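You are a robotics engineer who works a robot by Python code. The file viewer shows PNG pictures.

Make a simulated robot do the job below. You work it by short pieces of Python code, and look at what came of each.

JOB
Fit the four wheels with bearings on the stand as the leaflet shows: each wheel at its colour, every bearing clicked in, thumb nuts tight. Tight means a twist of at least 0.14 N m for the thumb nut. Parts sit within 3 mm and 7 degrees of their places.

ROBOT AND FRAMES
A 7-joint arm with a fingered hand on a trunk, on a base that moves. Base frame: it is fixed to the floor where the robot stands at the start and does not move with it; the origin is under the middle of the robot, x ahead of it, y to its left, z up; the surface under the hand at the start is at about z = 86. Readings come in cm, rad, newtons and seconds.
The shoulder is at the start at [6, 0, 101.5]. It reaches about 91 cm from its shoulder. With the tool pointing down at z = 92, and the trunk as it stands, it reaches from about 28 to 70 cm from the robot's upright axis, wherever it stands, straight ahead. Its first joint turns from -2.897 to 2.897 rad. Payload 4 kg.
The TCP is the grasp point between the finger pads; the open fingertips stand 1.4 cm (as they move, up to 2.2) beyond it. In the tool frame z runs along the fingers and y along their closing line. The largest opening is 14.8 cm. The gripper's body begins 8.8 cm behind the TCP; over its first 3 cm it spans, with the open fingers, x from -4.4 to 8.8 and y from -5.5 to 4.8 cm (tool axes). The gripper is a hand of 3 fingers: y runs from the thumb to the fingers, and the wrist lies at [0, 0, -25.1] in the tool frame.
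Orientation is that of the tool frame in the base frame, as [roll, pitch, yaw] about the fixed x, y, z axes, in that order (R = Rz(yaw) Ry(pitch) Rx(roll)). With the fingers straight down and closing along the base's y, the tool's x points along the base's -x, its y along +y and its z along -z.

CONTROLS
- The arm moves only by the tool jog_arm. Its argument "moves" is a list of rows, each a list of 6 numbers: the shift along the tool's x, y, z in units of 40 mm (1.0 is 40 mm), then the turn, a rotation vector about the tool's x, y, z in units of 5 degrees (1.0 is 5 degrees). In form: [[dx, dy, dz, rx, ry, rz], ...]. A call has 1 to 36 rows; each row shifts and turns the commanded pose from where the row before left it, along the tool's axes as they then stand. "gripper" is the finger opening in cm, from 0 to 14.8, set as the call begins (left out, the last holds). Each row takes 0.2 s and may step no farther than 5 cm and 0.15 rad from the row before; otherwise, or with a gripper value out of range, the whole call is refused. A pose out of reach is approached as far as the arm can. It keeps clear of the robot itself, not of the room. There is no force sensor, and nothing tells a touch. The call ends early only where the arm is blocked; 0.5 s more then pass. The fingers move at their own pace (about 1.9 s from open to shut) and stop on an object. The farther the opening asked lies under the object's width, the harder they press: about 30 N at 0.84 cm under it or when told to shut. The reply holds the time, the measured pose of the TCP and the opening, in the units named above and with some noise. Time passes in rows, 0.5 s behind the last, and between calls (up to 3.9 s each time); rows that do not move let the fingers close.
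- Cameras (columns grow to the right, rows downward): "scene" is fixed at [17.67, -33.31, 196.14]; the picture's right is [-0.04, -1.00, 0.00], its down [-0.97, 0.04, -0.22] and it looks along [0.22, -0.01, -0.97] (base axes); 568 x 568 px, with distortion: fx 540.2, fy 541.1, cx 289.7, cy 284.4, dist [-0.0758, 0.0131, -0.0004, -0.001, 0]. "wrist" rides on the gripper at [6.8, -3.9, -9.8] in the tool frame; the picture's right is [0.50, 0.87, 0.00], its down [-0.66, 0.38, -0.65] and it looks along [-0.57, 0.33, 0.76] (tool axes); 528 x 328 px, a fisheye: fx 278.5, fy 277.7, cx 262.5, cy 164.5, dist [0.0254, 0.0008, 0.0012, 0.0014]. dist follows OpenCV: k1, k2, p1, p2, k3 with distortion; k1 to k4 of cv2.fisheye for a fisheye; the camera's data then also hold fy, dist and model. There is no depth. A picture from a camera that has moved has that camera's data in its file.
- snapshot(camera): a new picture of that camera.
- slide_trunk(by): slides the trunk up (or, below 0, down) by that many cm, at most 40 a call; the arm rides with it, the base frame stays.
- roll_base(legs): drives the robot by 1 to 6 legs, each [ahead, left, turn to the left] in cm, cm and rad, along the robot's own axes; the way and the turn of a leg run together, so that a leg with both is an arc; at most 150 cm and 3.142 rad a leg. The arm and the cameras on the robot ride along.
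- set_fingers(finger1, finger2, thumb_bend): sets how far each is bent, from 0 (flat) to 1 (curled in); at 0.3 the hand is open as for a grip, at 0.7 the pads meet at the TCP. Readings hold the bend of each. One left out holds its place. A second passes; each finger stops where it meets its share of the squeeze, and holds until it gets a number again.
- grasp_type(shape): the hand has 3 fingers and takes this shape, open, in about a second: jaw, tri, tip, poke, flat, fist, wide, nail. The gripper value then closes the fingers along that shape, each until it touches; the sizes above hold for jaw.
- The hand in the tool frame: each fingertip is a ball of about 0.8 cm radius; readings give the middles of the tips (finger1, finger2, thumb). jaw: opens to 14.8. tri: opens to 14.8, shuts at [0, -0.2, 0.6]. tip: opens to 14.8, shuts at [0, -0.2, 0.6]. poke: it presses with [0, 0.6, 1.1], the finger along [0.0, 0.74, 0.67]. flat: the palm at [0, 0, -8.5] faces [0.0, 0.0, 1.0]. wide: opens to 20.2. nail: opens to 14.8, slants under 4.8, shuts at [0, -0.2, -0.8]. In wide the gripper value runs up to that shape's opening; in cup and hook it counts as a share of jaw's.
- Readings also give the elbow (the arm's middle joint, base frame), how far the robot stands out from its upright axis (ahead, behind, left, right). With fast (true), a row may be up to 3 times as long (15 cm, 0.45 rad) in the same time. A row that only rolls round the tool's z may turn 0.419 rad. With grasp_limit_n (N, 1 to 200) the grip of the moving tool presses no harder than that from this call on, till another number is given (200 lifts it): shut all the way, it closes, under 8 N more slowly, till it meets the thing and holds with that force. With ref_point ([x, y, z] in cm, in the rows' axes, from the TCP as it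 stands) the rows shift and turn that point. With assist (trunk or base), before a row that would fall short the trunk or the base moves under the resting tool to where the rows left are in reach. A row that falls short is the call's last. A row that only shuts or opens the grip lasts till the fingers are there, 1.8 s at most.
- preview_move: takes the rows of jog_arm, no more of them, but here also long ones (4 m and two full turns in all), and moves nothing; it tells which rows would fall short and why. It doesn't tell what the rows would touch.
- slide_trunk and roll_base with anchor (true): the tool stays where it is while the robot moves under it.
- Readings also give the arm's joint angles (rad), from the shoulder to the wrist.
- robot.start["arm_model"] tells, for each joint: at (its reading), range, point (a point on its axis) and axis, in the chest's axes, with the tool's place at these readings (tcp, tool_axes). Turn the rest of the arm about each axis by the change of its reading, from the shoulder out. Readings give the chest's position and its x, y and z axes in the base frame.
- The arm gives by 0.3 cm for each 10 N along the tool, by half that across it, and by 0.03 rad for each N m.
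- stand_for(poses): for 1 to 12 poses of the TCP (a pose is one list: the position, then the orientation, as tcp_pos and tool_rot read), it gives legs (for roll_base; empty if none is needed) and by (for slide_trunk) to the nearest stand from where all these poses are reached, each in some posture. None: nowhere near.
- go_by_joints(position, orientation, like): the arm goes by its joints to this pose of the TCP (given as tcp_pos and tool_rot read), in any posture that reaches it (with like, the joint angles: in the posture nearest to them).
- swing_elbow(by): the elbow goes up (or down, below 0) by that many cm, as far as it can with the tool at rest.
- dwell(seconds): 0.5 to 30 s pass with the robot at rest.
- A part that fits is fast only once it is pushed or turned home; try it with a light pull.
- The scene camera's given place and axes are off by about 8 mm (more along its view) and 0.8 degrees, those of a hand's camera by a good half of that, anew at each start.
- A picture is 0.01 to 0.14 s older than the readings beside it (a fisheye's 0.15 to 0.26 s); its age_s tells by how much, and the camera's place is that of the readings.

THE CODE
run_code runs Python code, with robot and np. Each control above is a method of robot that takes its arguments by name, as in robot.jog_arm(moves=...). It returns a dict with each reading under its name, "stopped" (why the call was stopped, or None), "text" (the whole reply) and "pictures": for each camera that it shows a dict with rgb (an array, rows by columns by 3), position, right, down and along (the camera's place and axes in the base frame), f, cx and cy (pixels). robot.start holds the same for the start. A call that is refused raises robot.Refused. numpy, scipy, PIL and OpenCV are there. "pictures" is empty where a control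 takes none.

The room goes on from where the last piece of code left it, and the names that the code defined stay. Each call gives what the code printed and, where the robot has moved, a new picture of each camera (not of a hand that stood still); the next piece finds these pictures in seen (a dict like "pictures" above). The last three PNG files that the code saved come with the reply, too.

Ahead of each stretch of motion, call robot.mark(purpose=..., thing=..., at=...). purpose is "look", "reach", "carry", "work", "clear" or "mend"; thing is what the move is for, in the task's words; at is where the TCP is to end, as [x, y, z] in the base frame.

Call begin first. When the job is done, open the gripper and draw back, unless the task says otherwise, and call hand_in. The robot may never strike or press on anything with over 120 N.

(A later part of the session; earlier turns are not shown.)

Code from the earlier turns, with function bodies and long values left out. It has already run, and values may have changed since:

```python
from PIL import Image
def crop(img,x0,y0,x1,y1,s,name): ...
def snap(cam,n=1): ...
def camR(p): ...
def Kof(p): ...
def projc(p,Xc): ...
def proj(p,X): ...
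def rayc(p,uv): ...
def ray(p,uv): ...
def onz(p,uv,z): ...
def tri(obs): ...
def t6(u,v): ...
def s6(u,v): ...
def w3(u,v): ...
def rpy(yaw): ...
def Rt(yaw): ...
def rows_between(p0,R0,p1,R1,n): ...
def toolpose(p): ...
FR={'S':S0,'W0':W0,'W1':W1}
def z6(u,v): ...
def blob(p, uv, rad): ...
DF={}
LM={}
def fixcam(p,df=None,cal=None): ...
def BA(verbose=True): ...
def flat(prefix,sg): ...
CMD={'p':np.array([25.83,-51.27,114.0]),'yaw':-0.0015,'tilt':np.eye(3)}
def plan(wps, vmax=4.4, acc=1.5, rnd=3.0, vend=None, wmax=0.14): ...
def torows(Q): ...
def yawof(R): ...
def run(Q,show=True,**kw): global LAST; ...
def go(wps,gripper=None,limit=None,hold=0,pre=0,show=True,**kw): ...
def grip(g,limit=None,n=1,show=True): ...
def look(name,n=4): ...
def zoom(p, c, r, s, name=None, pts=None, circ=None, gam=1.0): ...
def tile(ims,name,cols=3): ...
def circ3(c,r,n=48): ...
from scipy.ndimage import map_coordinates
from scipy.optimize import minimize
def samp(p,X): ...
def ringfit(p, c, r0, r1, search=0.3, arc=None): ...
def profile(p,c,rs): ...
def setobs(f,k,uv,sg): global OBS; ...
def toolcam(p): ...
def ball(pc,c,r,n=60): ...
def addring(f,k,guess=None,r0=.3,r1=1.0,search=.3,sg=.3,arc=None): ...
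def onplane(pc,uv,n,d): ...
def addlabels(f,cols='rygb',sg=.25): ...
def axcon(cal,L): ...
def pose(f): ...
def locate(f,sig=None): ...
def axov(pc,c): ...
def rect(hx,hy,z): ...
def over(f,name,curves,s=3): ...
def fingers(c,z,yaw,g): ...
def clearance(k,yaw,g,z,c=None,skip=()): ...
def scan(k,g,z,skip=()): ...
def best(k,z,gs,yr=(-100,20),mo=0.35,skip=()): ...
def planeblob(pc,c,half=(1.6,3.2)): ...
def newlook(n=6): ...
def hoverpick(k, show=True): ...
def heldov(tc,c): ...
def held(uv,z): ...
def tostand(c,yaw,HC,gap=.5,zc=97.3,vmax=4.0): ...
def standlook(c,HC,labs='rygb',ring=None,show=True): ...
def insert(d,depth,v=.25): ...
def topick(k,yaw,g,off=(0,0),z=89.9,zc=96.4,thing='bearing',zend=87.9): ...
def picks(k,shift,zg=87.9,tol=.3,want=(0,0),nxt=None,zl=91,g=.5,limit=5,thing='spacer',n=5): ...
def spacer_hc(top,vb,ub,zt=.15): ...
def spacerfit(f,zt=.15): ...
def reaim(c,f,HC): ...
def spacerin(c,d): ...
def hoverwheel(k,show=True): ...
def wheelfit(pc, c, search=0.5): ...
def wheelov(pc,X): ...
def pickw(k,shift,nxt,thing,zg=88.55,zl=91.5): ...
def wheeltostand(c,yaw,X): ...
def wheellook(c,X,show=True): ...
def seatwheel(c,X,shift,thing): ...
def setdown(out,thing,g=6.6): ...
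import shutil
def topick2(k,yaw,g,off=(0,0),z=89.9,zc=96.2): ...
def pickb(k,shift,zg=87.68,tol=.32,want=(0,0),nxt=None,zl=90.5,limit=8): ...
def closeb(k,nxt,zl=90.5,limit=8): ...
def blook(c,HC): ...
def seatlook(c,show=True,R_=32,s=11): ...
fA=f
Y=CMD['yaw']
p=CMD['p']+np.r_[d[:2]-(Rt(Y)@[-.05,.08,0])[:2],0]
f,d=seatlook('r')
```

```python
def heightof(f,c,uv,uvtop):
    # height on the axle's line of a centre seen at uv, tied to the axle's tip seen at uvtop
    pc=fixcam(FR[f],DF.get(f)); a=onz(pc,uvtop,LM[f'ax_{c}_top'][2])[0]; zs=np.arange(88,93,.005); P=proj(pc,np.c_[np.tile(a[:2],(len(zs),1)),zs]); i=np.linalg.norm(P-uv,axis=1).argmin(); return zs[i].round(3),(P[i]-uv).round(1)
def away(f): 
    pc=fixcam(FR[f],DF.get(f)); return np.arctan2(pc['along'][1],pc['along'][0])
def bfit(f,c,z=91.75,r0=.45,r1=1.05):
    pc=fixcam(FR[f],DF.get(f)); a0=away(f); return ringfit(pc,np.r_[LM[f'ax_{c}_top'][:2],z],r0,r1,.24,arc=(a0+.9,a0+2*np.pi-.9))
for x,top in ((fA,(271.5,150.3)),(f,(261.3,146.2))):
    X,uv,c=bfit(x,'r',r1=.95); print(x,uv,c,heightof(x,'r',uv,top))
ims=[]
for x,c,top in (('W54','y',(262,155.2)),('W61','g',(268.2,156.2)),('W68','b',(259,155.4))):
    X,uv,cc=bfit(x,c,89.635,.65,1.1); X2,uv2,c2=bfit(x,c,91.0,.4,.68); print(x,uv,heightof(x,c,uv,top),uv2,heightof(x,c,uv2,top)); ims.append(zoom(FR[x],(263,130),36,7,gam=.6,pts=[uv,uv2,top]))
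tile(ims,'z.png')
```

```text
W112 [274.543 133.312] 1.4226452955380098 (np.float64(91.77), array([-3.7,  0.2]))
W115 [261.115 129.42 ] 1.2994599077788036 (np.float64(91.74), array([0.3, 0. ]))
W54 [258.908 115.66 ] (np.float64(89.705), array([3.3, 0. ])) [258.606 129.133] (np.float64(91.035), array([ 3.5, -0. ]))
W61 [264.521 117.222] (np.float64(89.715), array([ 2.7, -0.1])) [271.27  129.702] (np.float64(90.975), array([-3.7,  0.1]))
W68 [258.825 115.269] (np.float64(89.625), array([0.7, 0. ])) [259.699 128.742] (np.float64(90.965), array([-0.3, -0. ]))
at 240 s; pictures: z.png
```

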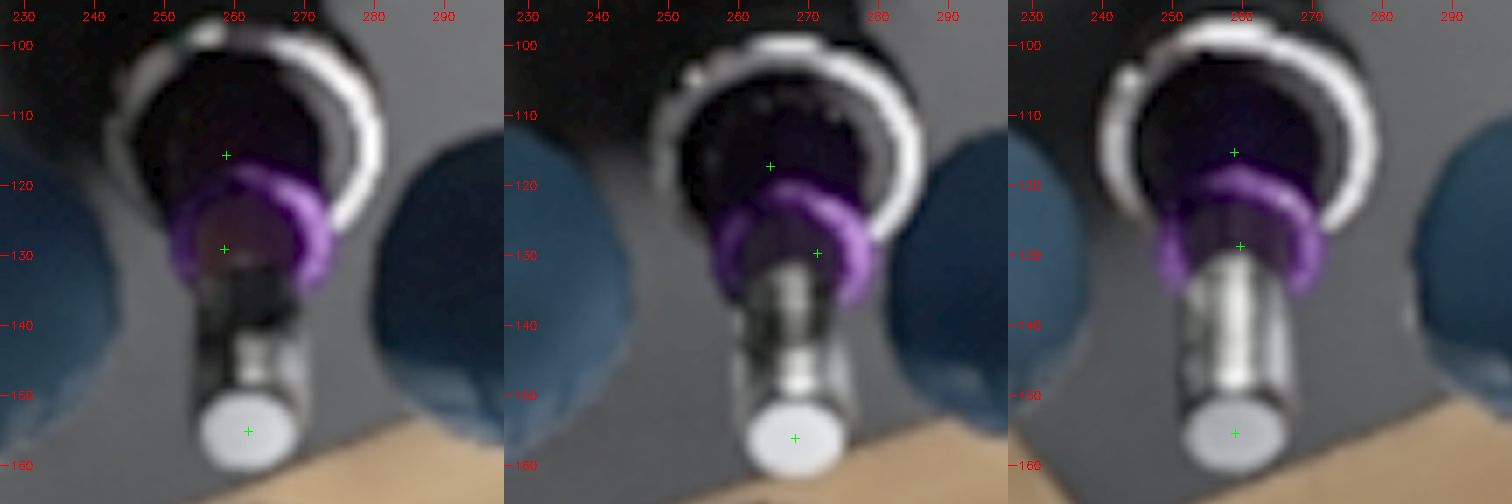

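```python
r=topick('b_g',np.radians(-98),None,off=(-.15,.05),zc=96.2)
d=hoverpick('b_g')
```

```text
t=243.4 n=16 cmd [ 63.28 -13.63  89.9 ] yaw -98.0 | tcp-cmd [ 0.24 -0.08  0.  ] [-4.2 -1.   1.8] 
   gap 3.16 tips [[1.98, 1.16, 0.53], [-1.96, 1.09, 0.63], [0.01, -2.29, 0.64]] bend [0.62, 0.62, 0.62] q [-0.642, 1.129, -1.002, 1.274, 0.942, 1.218, -0.25] chest [0.61, -20.75, 111.47] stopped None
W116 b_g seen at [ 63.756 -13.57   87.179] fit 0.54 tool [ 63.685 -13.543  89.884] -cmd [ 0.404  0.086 -0.016] part-tool [ 0.071 -0.026 -2.705]
at 243 s; pictures: scene, wrist, z.png
```

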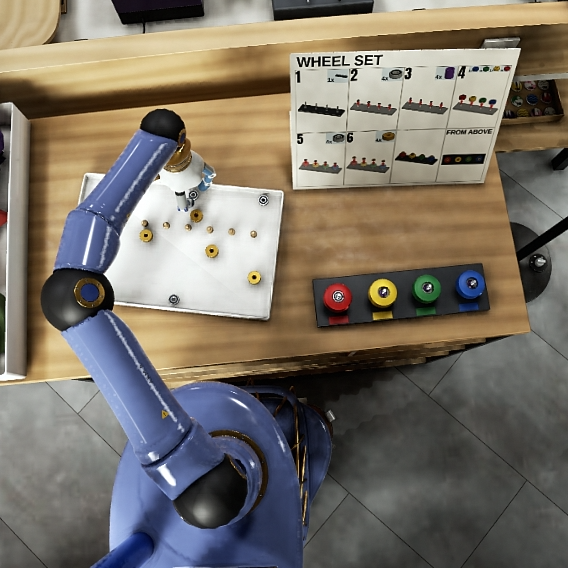

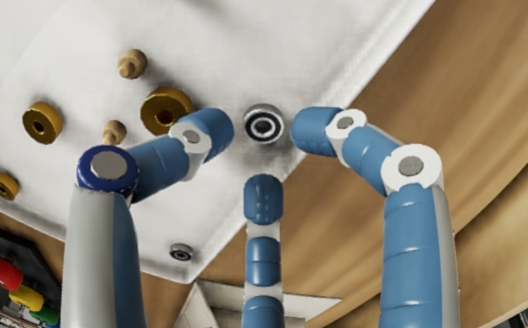

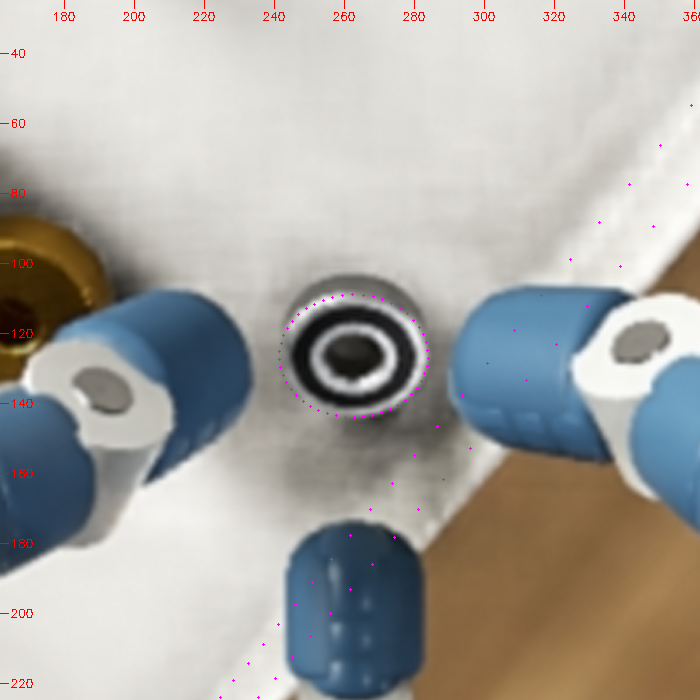

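```python
f=pickb('b_g',(-.05,-.08),zg=87.75,want=(.1,0),nxt=[39.9,-52.3,94.2])
```

```text
t=245.1 n=6 cmd [ 63.23 -13.71  87.75] yaw -98.0 | tcp-cmd [0.23 0.02 0.26] [-3.6 -4.1  2.8] 
   gap 3.08 tips [[2.03, 1.18, 0.62], [-2.0, 1.13, 0.63], [0.01, -2.29, 0.64]] bend [0.62, 0.62, 0.62] q [-0.635, 1.154, -0.976, 1.281, 0.956, 1.182, -0.258] chest [0.42, -20.88, 111.47] stopped None
W117 b_g seen at [ 63.614 -13.676  87.179] fit 0.9 tool [ 63.418 -13.576  87.991] -cmd [0.187 0.134 0.241] part-tool [ 0.197 -0.1   -0.812]
t=246.4 n=4 cmd [ 63.23 -13.71  87.75] yaw -98.0 | tcp-cmd [-0.13  0.17  0.35] [-1.3  4.8  2.8] 
   gap 1.28 tips [[1.53, 0.86, 0.59], [-1.49, 0.89, 0.54], [-0.04, -1.6, 0.83]] bend [0.65, 0.65, 0.68] q [-0.634, 1.154, -0.976, 1.278, 0.951, 1.194, -0.255] chest [0.45, -20.77, 111.51] stopped None
t=248.8 n=11 cmd [ 63.23 -13.71  90.5 ] yaw -98.0 | tcp-cmd [ 0.05 -0.11  0.06] [-2.1 -0.3  1.8] 
   gap 1.1 tips [[1.31, 0.69, 0.55], [-1.19, 0.64, 0.51], [-0.04, -0.7, 0.52]] bend [0.67, 0.67, 0.69] q [-0.646, 1.127, -1.014, 1.274, 0.948, 1.232, -0.255] chest [0.66, -20.79, 111.64] stopped None
at 249 s; pictures: scene, wrist, z.png
```

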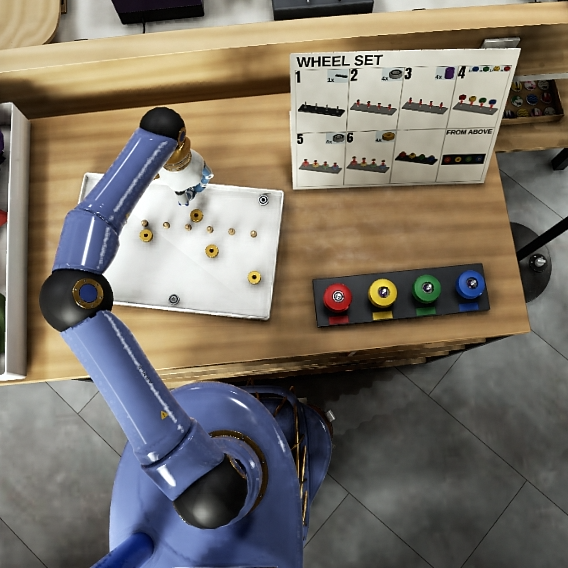

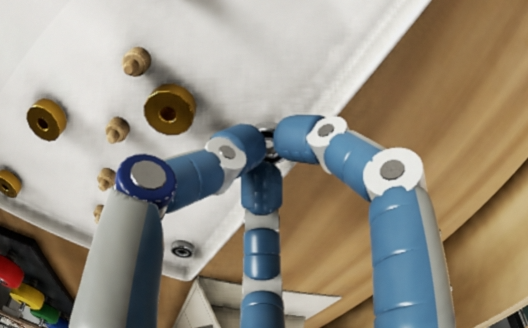

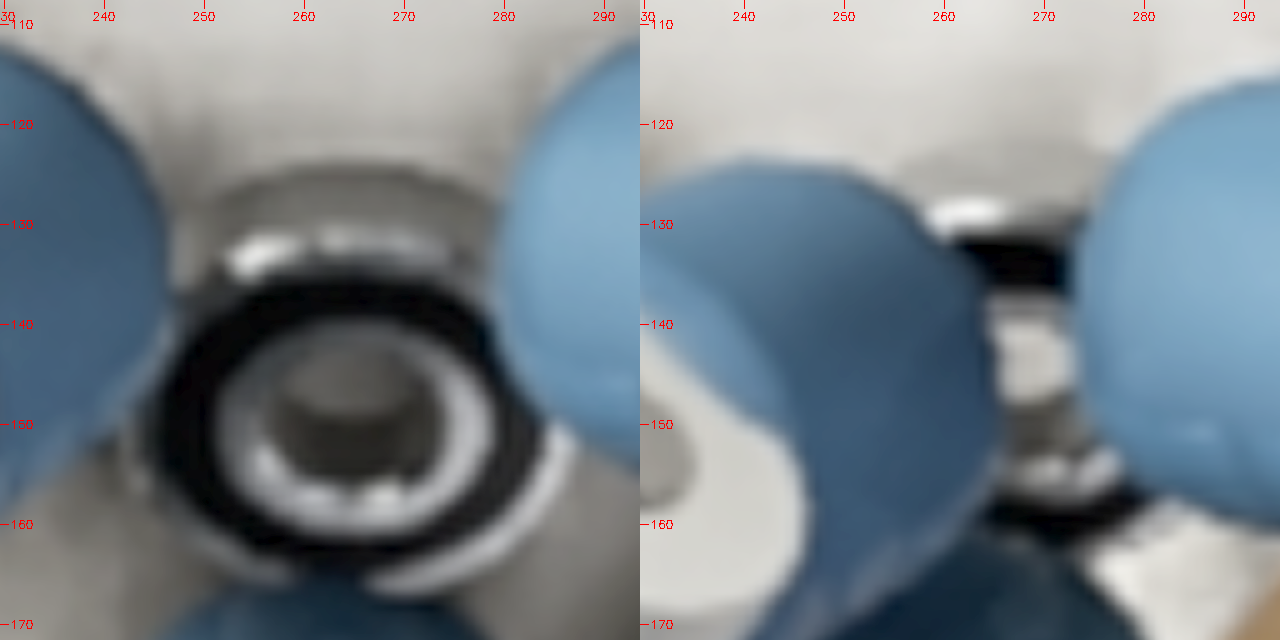

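```python
tc=toolcam(FR[f]); m=held((267.6,143.4),1.44); print(m)
zoom(FR[f],(268,143),30,10,'z0.png',gam=1.6,circ=heldov(tc,m-[0,0,.33]))
HC=m+[0,0,.38]
OFFS=np.array([.27,-.03,0.0])
r=tostand('y',np.radians(-52),HC)
f,d=blook('y',HC)
```

```text
[0.015 0.33  1.44 ]
t=252.6 n=19 cmd [ 39.36 -52.47  95.47] yaw -52.0 | tcp-cmd [ 0.35 -0.02  0.04] [1.2 0.2 4. ] 
   gap 1.1 tips [[1.31, 0.69, 0.55], [-1.19, 0.64, 0.51], [-0.04, -0.7, 0.52]] bend [0.67, 0.67, 0.69] q [0.061, 0.716, -0.965, 1.803, 0.695, 1.005, -1.981] chest [0.53, -20.77, 111.51] stopped None
skip b 6.91 False
W120 tool [ 39.736 -52.565  95.338] -cmd [ 0.374 -0.092 -0.132] tilt [1.7 0.4 5.2] res {'lab_y': [-0.2, 0.2], 'lab_g': [0.2, -0.0]}
axle-part (base) [-0.102  0.057 -0.369]
at 253 s; pictures: scene, wrist, z0.png, z.png
```

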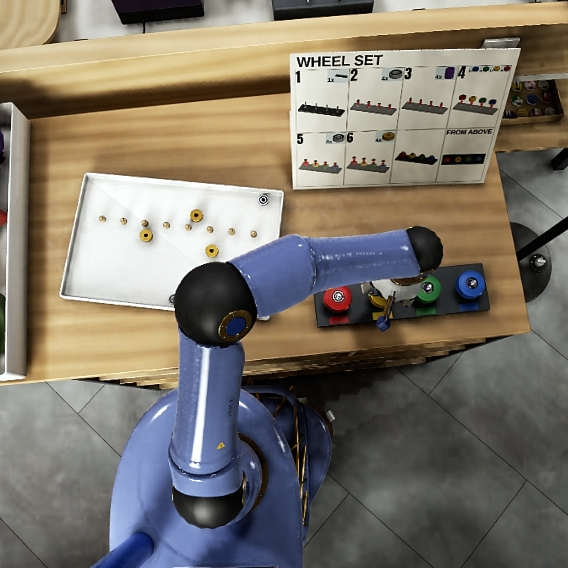

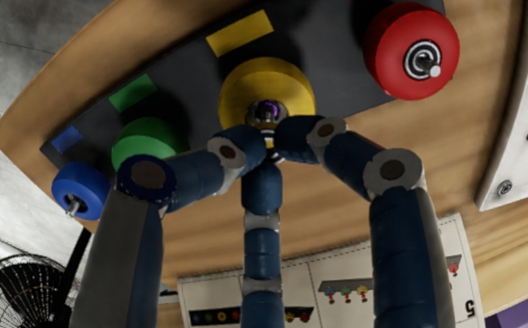

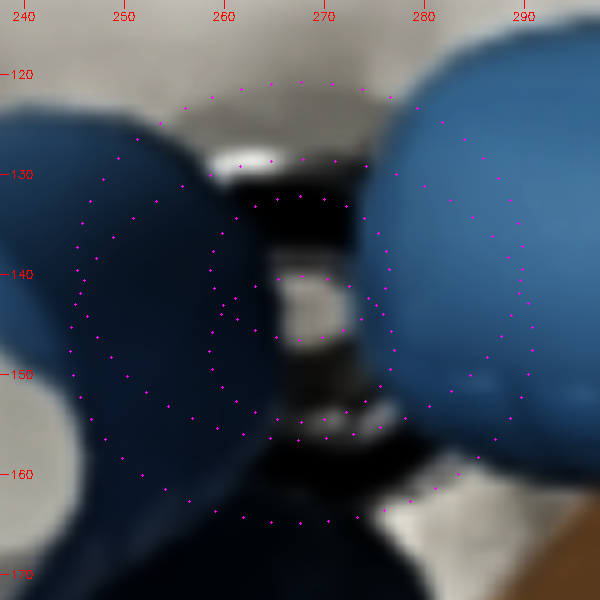

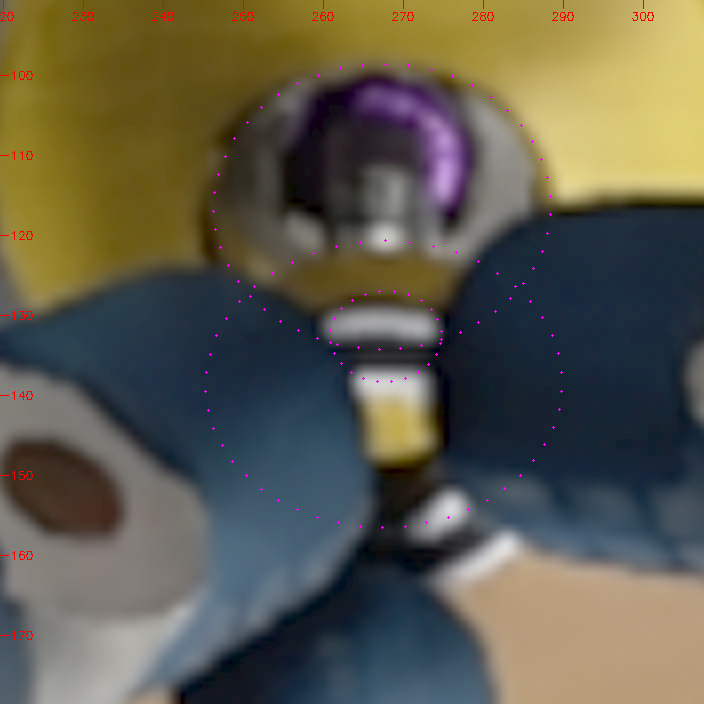

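```python
def dropin(c,d,HC):
    r=insert(d*[.9,.9,1],.8); f,d2=blook(c,HC); shutil.copy('z.png','z0.png')
    if d2[2]<.55 or r['tcp_pos'][2]-CMD['p'][2]>.35: print('HELD UP'); return None,None
    grip(2.5,n=2); return seatlook(c)
fA,d=dropin('y',d,HC)
```

```text
t=254.2 n=6 cmd [ 39.27 -52.42  94.3 ] yaw -52.0 | tcp-cmd [ 0.33  0.   -0.04] [1.2 0.2 4. ] 
   gap 0.99 tips [[1.31, 0.69, 0.55], [-1.19, 0.64, 0.51], [-0.04, -0.7, 0.52]] bend [0.67, 0.67, 0.69] q [0.075, 0.73, -0.944, 1.815, 0.71, 0.977, -1.993] chest [0.54, -20.78, 111.51] stopped None
W121 tool [ 39.595 -52.453  94.213] -cmd [ 0.325 -0.032 -0.088] tilt [ 1.4 -0.9  6.7] res {'lab_y': [-0.0, 0.2], 'lab_g': [0.1, -0.3], 'lab_b': [-0.1, 0.1]}
axle-part (base) [ 0.037 -0.054  0.756]
t=255.3 n=2 cmd [ 39.27 -52.42  94.3 ] yaw -52.0 | tcp-cmd [ 0.33  0.   -0.03] [1.2 0.2 4. ] 
   gap 2.52 tips [[1.81, 1.04, 0.63], [-1.77, 1.02, 0.64], [0.09, -1.95, 0.64]] bend [0.63, 0.63, 0.63] q [0.075, 0.73, -0.944, 1.815, 0.71, 0.977, -1.993] chest [0.54, -20.78, 111.51] stopped None
W122 tool [ 39.598 -52.45   94.195] -cmd [ 0.328 -0.028 -0.105] tilt [ 1.8 -0.9  6.9] res {'lab_y': [0.0, 0.2], 'lab_g': [-0.1, -0.3], 'lab_b': [0.0, 0.1]}
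axle-part (base) [ 0.285  0.161 -1.046]
at 255 s; pictures: scene, wrist, z0.png, z.png
```

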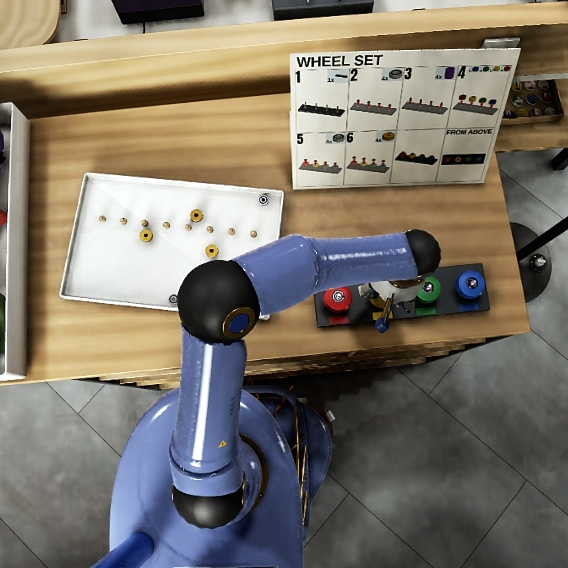

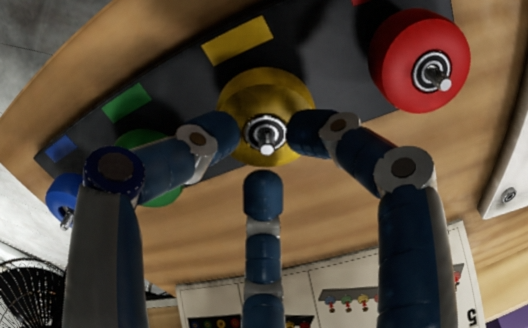

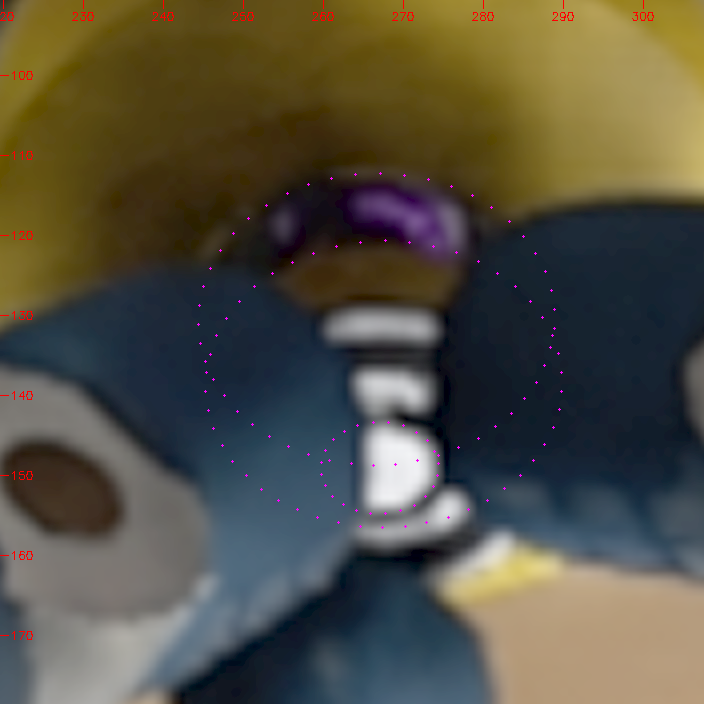

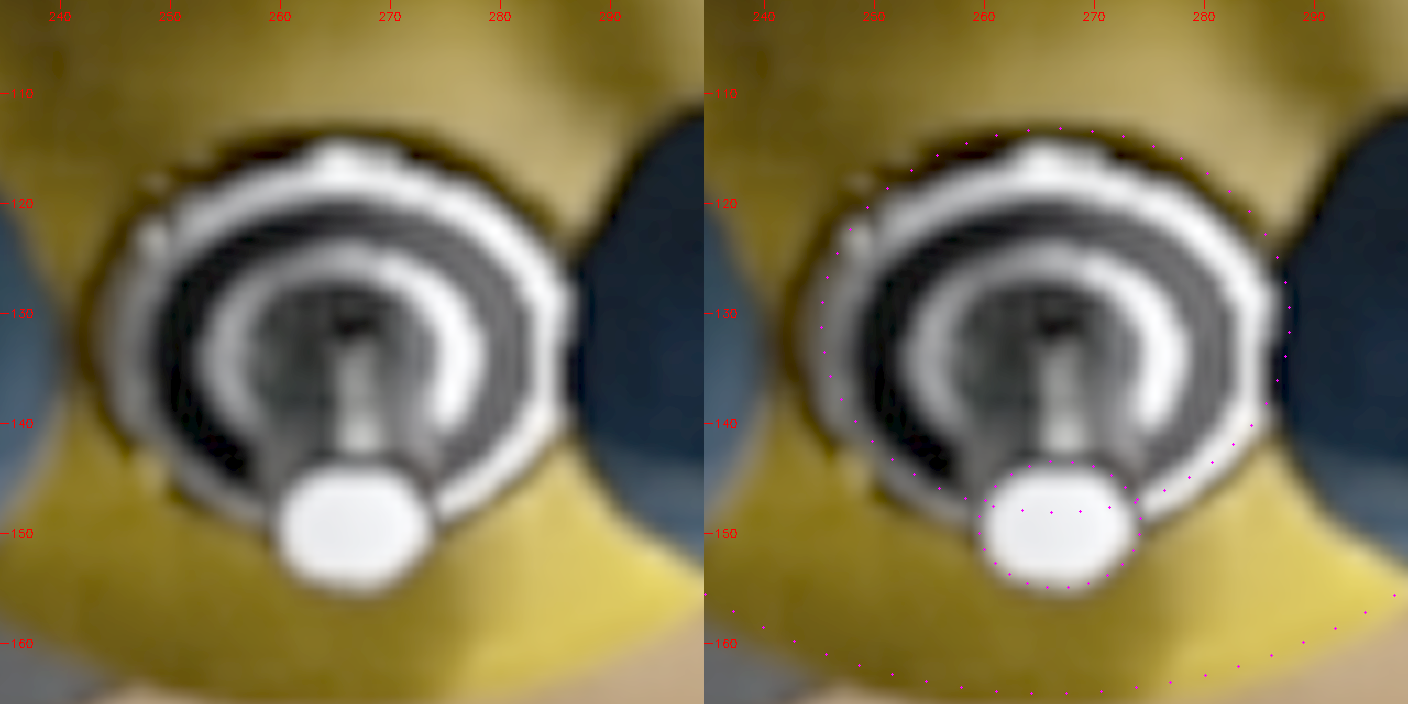

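```python
def pressb(c,d,zp=92.0):
    Y=CMD['yaw']; p=CMD['p']+np.r_[d[:2]-(Rt(Y)@[-.05,.08,0])[:2],0]; a=LM[f'ax_{c}_top']
    robot.mark(purpose='work',thing='bearing',at=[float(a[0]),float(a[1]),93.05])
    go([(p[0],p[1],94.0,Y,.3),(p[0],p[1],93.5,Y,.15)],gripper=.5,limit=4,rnd=0)
    if LAST['finger_gap']>1.0: grip(.5,n=2)
    go([(p[0],p[1],zp,Y,.28)],hold=2)
    robot.mark(purpose='clear',thing='bearing',at=[float(a[0]),float(a[1]),96.2])
    go([(p[0],p[1],93.4,Y,.6)],show=False,vend=.5)
    go([(p[0],p[1],94.3,Y,.4)],gripper=3.1,hold=2)
    return seatlook(c)
fB,d=pressb('y',d)
```

```text
t=256.6 n=5 cmd [ 39.46 -52.27  93.5 ] yaw -52.0 | tcp-cmd [0.4  0.02 0.05] [1.2 0.2 4. ] 
   gap 0.81 tips [[0.88, 0.45, 0.54], [-0.78, 0.47, 0.55], [0.0, -0.99, 0.54]] bend [0.7, 0.69, 0.68] q [0.08, 0.74, -0.93, 1.817, 0.723, 0.963, -1.995] chest [0.53, -20.76, 111.52] stopped None
t=258.3 n=8 cmd [ 39.46 -52.27  92.  ] yaw -52.0 | tcp-cmd [ 0.36 -0.04  1.23] [ -3.  -10.7   5. ] 
   gap 0.82 tips [[0.89, 0.39, 0.55], [-0.78, 0.47, 0.55], [0.0, -0.99, 0.54]] bend [0.7, 0.7, 0.68] q [0.087, 0.744, -0.916, 1.822, 0.73, 0.946, -2.0] chest [0.49, -20.61, 111.47] stopped None
t=260.7 n=5 cmd [ 39.46 -52.27  94.3 ] yaw -52.0 | tcp-cmd [ 0.36 -0.02 -0.01] [ 1.  -1.3  5. ] 
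   gap 3.14 tips [[2.01, 1.22, 0.59], [-2.03, 1.22, 0.64], [0.09, -2.19, 0.61]] bend [0.62, 0.62, 0.61] q [0.07, 0.733, -0.949, 1.812, 0.716, 0.983, -1.993] chest [0.64, -20.82, 111.53] stopped None
W123 tool [ 39.795 -52.404  94.203] -cmd [ 0.333 -0.134 -0.097] tilt [2.2 0.8 6.1] res {'lab_y': [-0.0, 0.1], 'lab_g': [-0.0, -0.3], 'lab_b': [0.0, 0.2]}
axle-part (base) [ 0.088  0.116 -1.054]
at 261 s; pictures: scene, wrist, z.png
```

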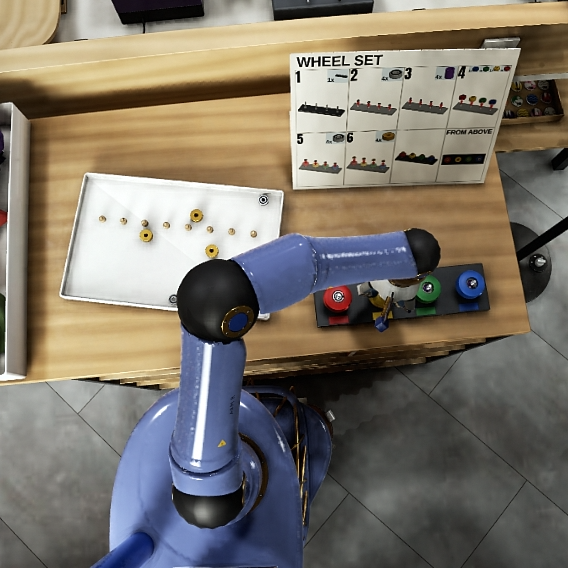

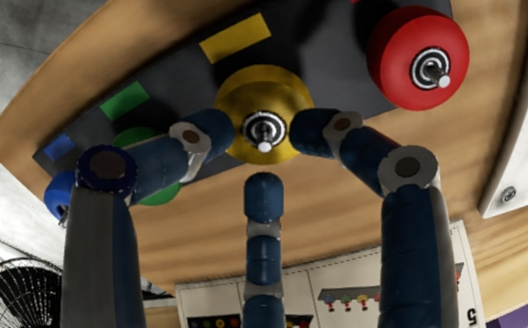

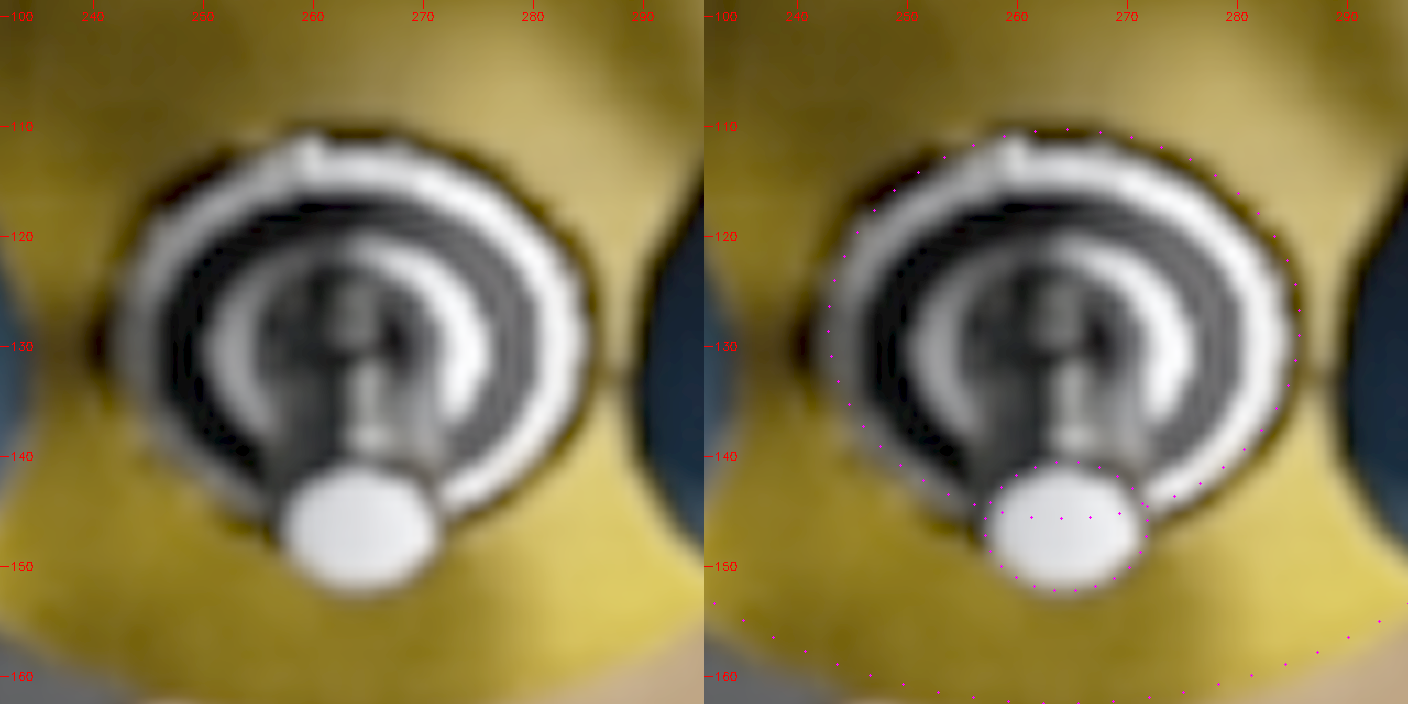

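```python
def rectify(f,c,z,half=3.2,res=.02):
    pc=fixcam(FR[f],DF.get(f)); a=LM[f'ax_{c}_top']; a0=away(f); e1=np.array([np.cos(a0),np.sin(a0),0]); e2=np.array([-e1[1],e1[0],0])
    g=np.arange(-half,half,res); V,U=np.meshgrid(g,g,indexing='ij'); X=np.r_[a[:2],z]+V.reshape(-1,1)*e1+U.reshape(-1,1)*e2
    return samp(pc,X).reshape(len(g),len(g),3),U,V
def shiftof(A,B,mask,res=.02):
    from scipy.ndimage import gaussian_filter
    hp=lambda I:(lambda g:g-gaussian_filter(g,8))(np.sqrt(I.mean(2)))
    a,b=hp(A),hp(B); ys,xs=np.nonzero(mask); va=a[ys,xs]
    def cost(s): return -np.corrcoef(va,map_coordinates(b,[ys+s[0],xs+s[1]],order=1))[0,1]
    x0=np.array(min((cost((i,j)),i,j) for i in range(-12,13,2) for j in range(-8,9,2))[1:],float); s=minimize(cost,x0,method='Nelder-Mead',options={'initial_simplex':[x0,x0+[1,0],x0+[0,1]]}); return s.x*res,-s.fun
def sank(fa,fb,c):
    A,U,V=rectify(fa,c,91.75);B,_,_=rectify(fb,c,91.75); r_=np.hypot(U,V)
    sb=shiftof(A,B,(r_>.45)&(r_<.98)&(V<.3)&(U<.7)); sw=shiftof(A,B,(np.hypot(U,V+.3)>2.3)&(np.hypot(U,V+.3)<3.0)&(V>0)&(abs(U)<1.6)); st=shiftof(A,B,np.hypot(U,V-1.15)<.55)
    print('bearing',sb,'wheel',sw,'tip',st,'sank (cm) vs wheel',round(-(sb[0][0]-sw[0][0])/.68,3),'vs tip',round(-(sb[0][0]-st[0][0])/.68,3))
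    return np.hstack([A,B]).astype(np.uint8)
i1=sank('W112','W115','r'); i2=sank(fA,fB,'y'); Image.fromarray(np.vstack([i1,i2])).resize((1280,1280),Image.BICUBIC).save('z.png')
```

```text
bearing (array([-0.08 , -0.004]), np.float64(0.862131500591021)) wheel (array([ 0.011, -0.004]), np.float64(0.8532257063001043)) tip (array([ 0.082, -0.168]), np.float64(0.4325444681010591)) sank (cm) vs wheel 0.134 vs tip 0.239
bearing (array([-0.054, -0.008]), np.float64(0.9767494318781554)) wheel (array([0.024, 0.106]), np.float64(0.7382804482778961)) tip (array([-0.031, -0.016]), np.float64(0.9354558227973746)) sank (cm) vs wheel 0.115 vs tip 0.035
at 261 s; pictures: z.png
```

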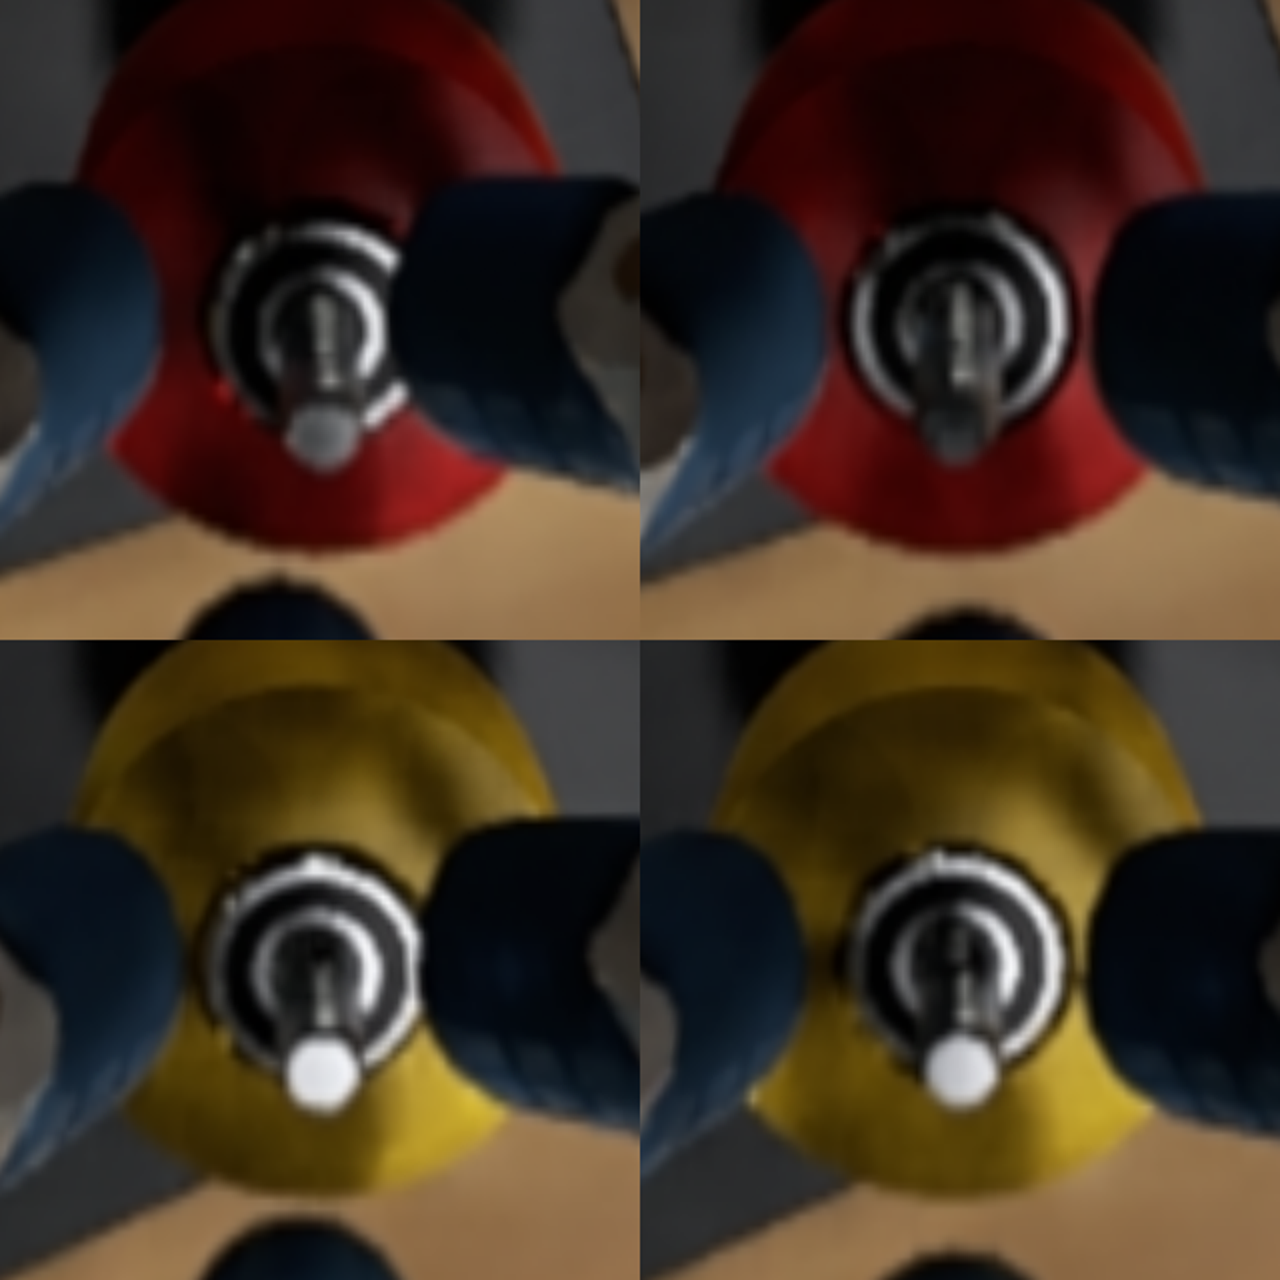

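```python
OFF=np.array([.25,0,0])
r=topick('b_f',np.radians(-98),None,off=(-.45,.05),zc=96.2)
d=hoverpick('b_f')
```

```text
t=263.9 n=15 cmd [ 61.16 -28.73  89.9 ] yaw -98.0 | tcp-cmd [0.2  0.04 0.  ] [ 1.9 -0.9  6.8] 
   gap 3.03 tips [[2.01, 1.22, 0.59], [-2.03, 1.22, 0.64], [-0.04, -2.4, 0.59]] bend [0.62, 0.62, 0.62] q [-0.419, 1.087, -1.009, 1.386, 0.944, 1.182, -0.565] chest [0.65, -20.81, 111.46] stopped None
W124 b_f seen at [ 61.866 -28.662  87.181] fit 0.52 tool [ 61.391 -28.598  89.875] -cmd [ 0.233  0.127 -0.025] part-tool [ 0.475 -0.063 -2.694]
at 264 s; pictures: scene, wrist, z.png
```

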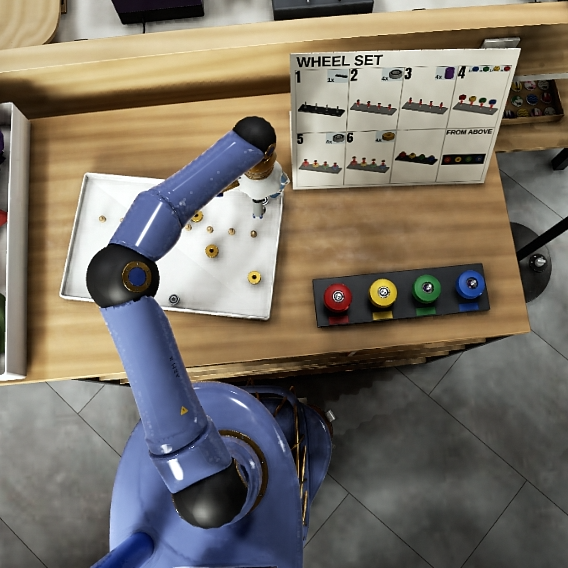

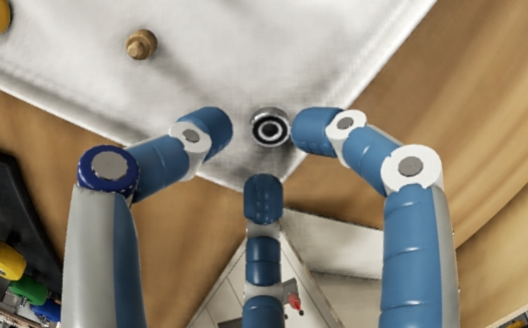

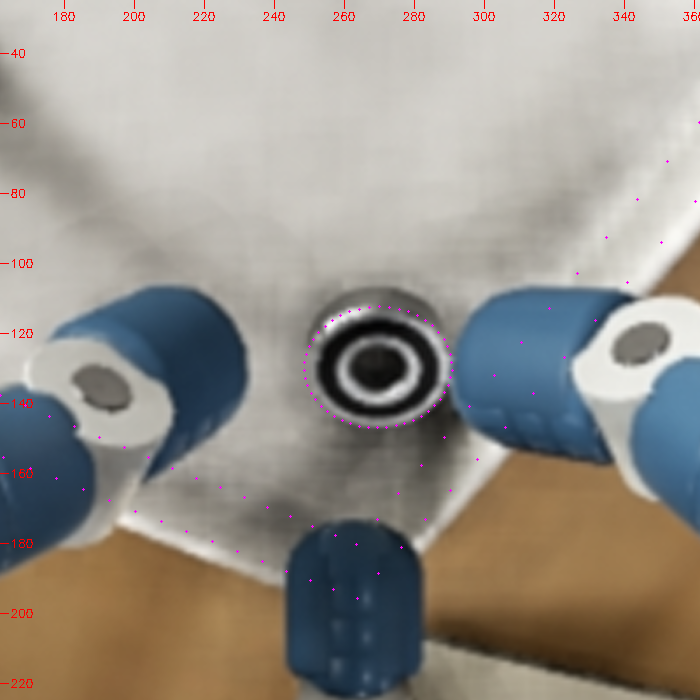

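```python
Y=CMD['yaw']; p=CMD['p']+[0,-.08,0]
r=go([(p[0],p[1],88.0,Y,.45)],hold=1)
d=hoverpick('b_f',False)
if .2<d[0]<.7 and abs(d[1])<.3:
    q=p+np.r_[d[:2]-[.08,0],0]
    r=run([np.r_[p[:2],88.0,Y],np.r_[(p[:2]+q[:2])/2,87.95,Y],np.r_[q[:2],87.88,Y],np.r_[q[:2],87.78,Y]],gripper=2.1)
    d=hoverpick('b_f')
```

```text
t=265.3 n=6 cmd [ 61.16 -28.81  88.  ] yaw -98.0 | tcp-cmd [0.14 0.06 0.12] [ 1.9 -0.9  6.8] 
   gap 3.03 tips [[2.01, 1.22, 0.59], [-2.01, 1.11, 0.65], [-0.04, -2.4, 0.59]] bend [0.62, 0.62, 0.62] q [-0.408, 1.112, -0.984, 1.391, 0.958, 1.147, -0.576] chest [0.64, -20.81, 111.46] stopped None
W125 b_f seen at [ 61.862 -28.686  87.181] fit 0.93 tool [ 61.368 -28.646  88.137] -cmd [0.21  0.159 0.137] part-tool [ 0.494 -0.04  -0.956]
t=266.8 n=4 cmd [ 61.57 -28.85  87.78] yaw -98.0 | tcp-cmd [ 0.15 -0.08  0.25] [-1.3 -2.4  4.8] 
   gap 2.12 tips [[1.57, 0.79, 0.43], [-1.56, 0.7, 0.43], [-0.04, -1.72, 0.6]] bend [0.65, 0.65, 0.64] q [-0.4, 1.121, -0.981, 1.37, 0.958, 1.152, -0.567] chest [0.67, -20.82, 111.46] stopped None
W126 b_f seen at [ 61.736 -28.88   87.181] fit 1.17 tool [ 61.691 -28.891  87.987] -cmd [ 0.119 -0.045  0.207] part-tool [ 0.045  0.01  -0.806]
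at 267 s; pictures: scene, wrist, z.png
```

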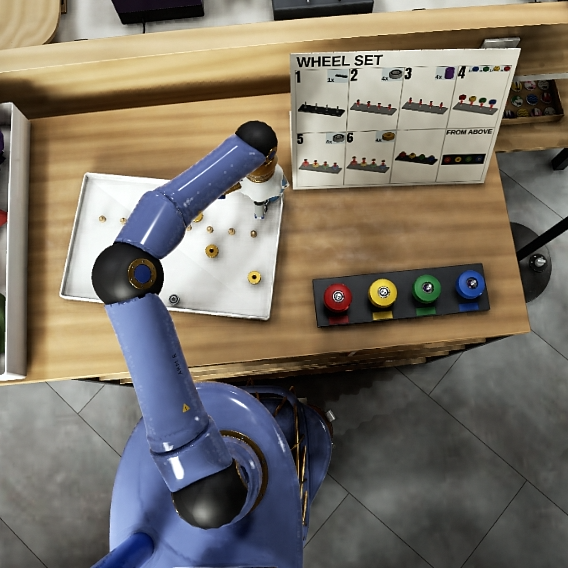

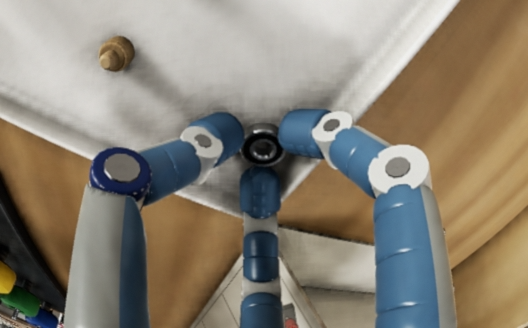

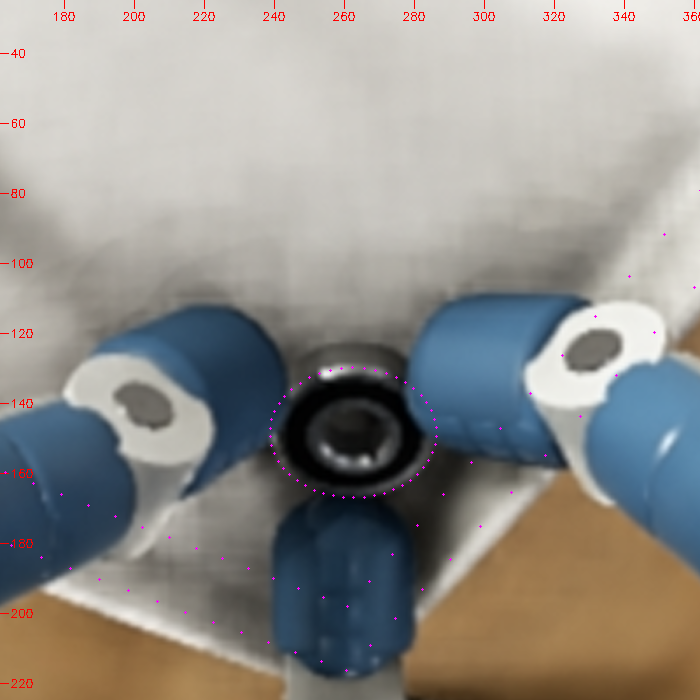

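```python
f=closeb('b_f',[40.5,-61.3,94.2])
```

```text
t=268.2 n=4 cmd [ 61.57 -28.85  87.78] yaw -98.0 | tcp-cmd [ 0.26 -0.07  0.27] [-1.3 -2.4  6.8] 
   gap 1.56 tips [[1.43, 0.72, 0.56], [-1.31, 0.6, 0.46], [-0.04, -1.55, 0.57]] bend [0.66, 0.67, 0.66] q [-0.398, 1.121, -0.981, 1.367, 0.956, 1.154, -0.565] chest [0.69, -20.82, 111.45] stopped None
t=270.9 n=11 cmd [ 61.57 -28.85  90.5 ] yaw -98.0 | tcp-cmd [ 0.18  0.12 -0.02] [-1.3 -2.4  6.8] 
   gap 1.39 tips [[1.15, 0.53, 0.43], [-1.14, 0.5, 0.49], [-0.04, -1.09, 0.4]] bend [0.69, 0.68, 0.67] q [-0.403, 1.08, -0.997, 1.36, 0.923, 1.189, -0.548] chest [0.72, -20.83, 111.45] stopped None
at 271 s; pictures: scene, wrist, z.png
```

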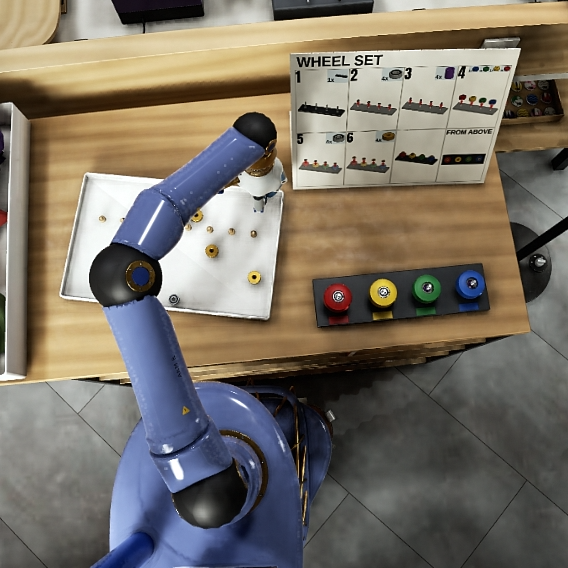

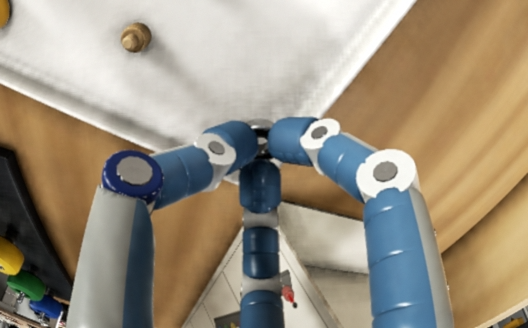

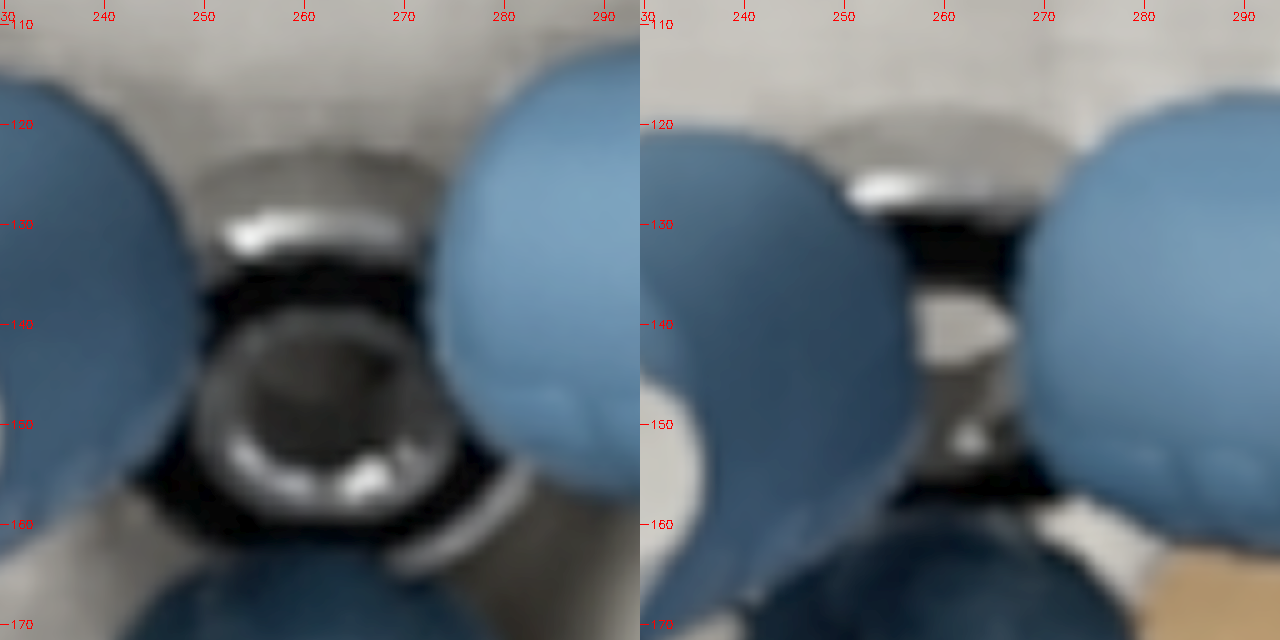

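```python
tc=toolcam(FR[f]); m=held((259.6,140.4),1.46); print(m)
zoom(FR[f],(260,141),30,10,'z0.png',gam=1.3,circ=heldov(tc,m-[0,0,.33]))
HC=m+[0,0,.38]
OFFS=np.array([.33,-.05,0.0])
r=tostand('g',np.radians(-55),HC)
f,d=blook('g',HC)
```

```text
[-0.033 -0.088  1.46 ]
t=274.3 n=17 cmd [ 40.19 -61.15  95.49] yaw -55.0 | tcp-cmd [ 0.31 -0.02  0.11] [-2.3  1.5  5.3] 
   gap 1.4 tips [[1.15, 0.53, 0.43], [-1.14, 0.5, 0.49], [-0.04, -1.09, 0.4]] bend [0.69, 0.68, 0.67] q [0.305, 0.871, -0.913, 1.487, 0.724, 1.145, -1.969] chest [0.59, -20.75, 111.59] stopped None
W129 tool [ 40.546 -61.262  95.517] -cmd [ 0.356 -0.115  0.031] tilt [-0.5  3.4  5.5] res {'lab_g': [-0.1, 0.1], 'lab_b': [0.0, -0.1]}
axle-part (base) [-0.02   0.066 -0.532]
at 274 s; pictures: scene, wrist, z0.png, z.png
```

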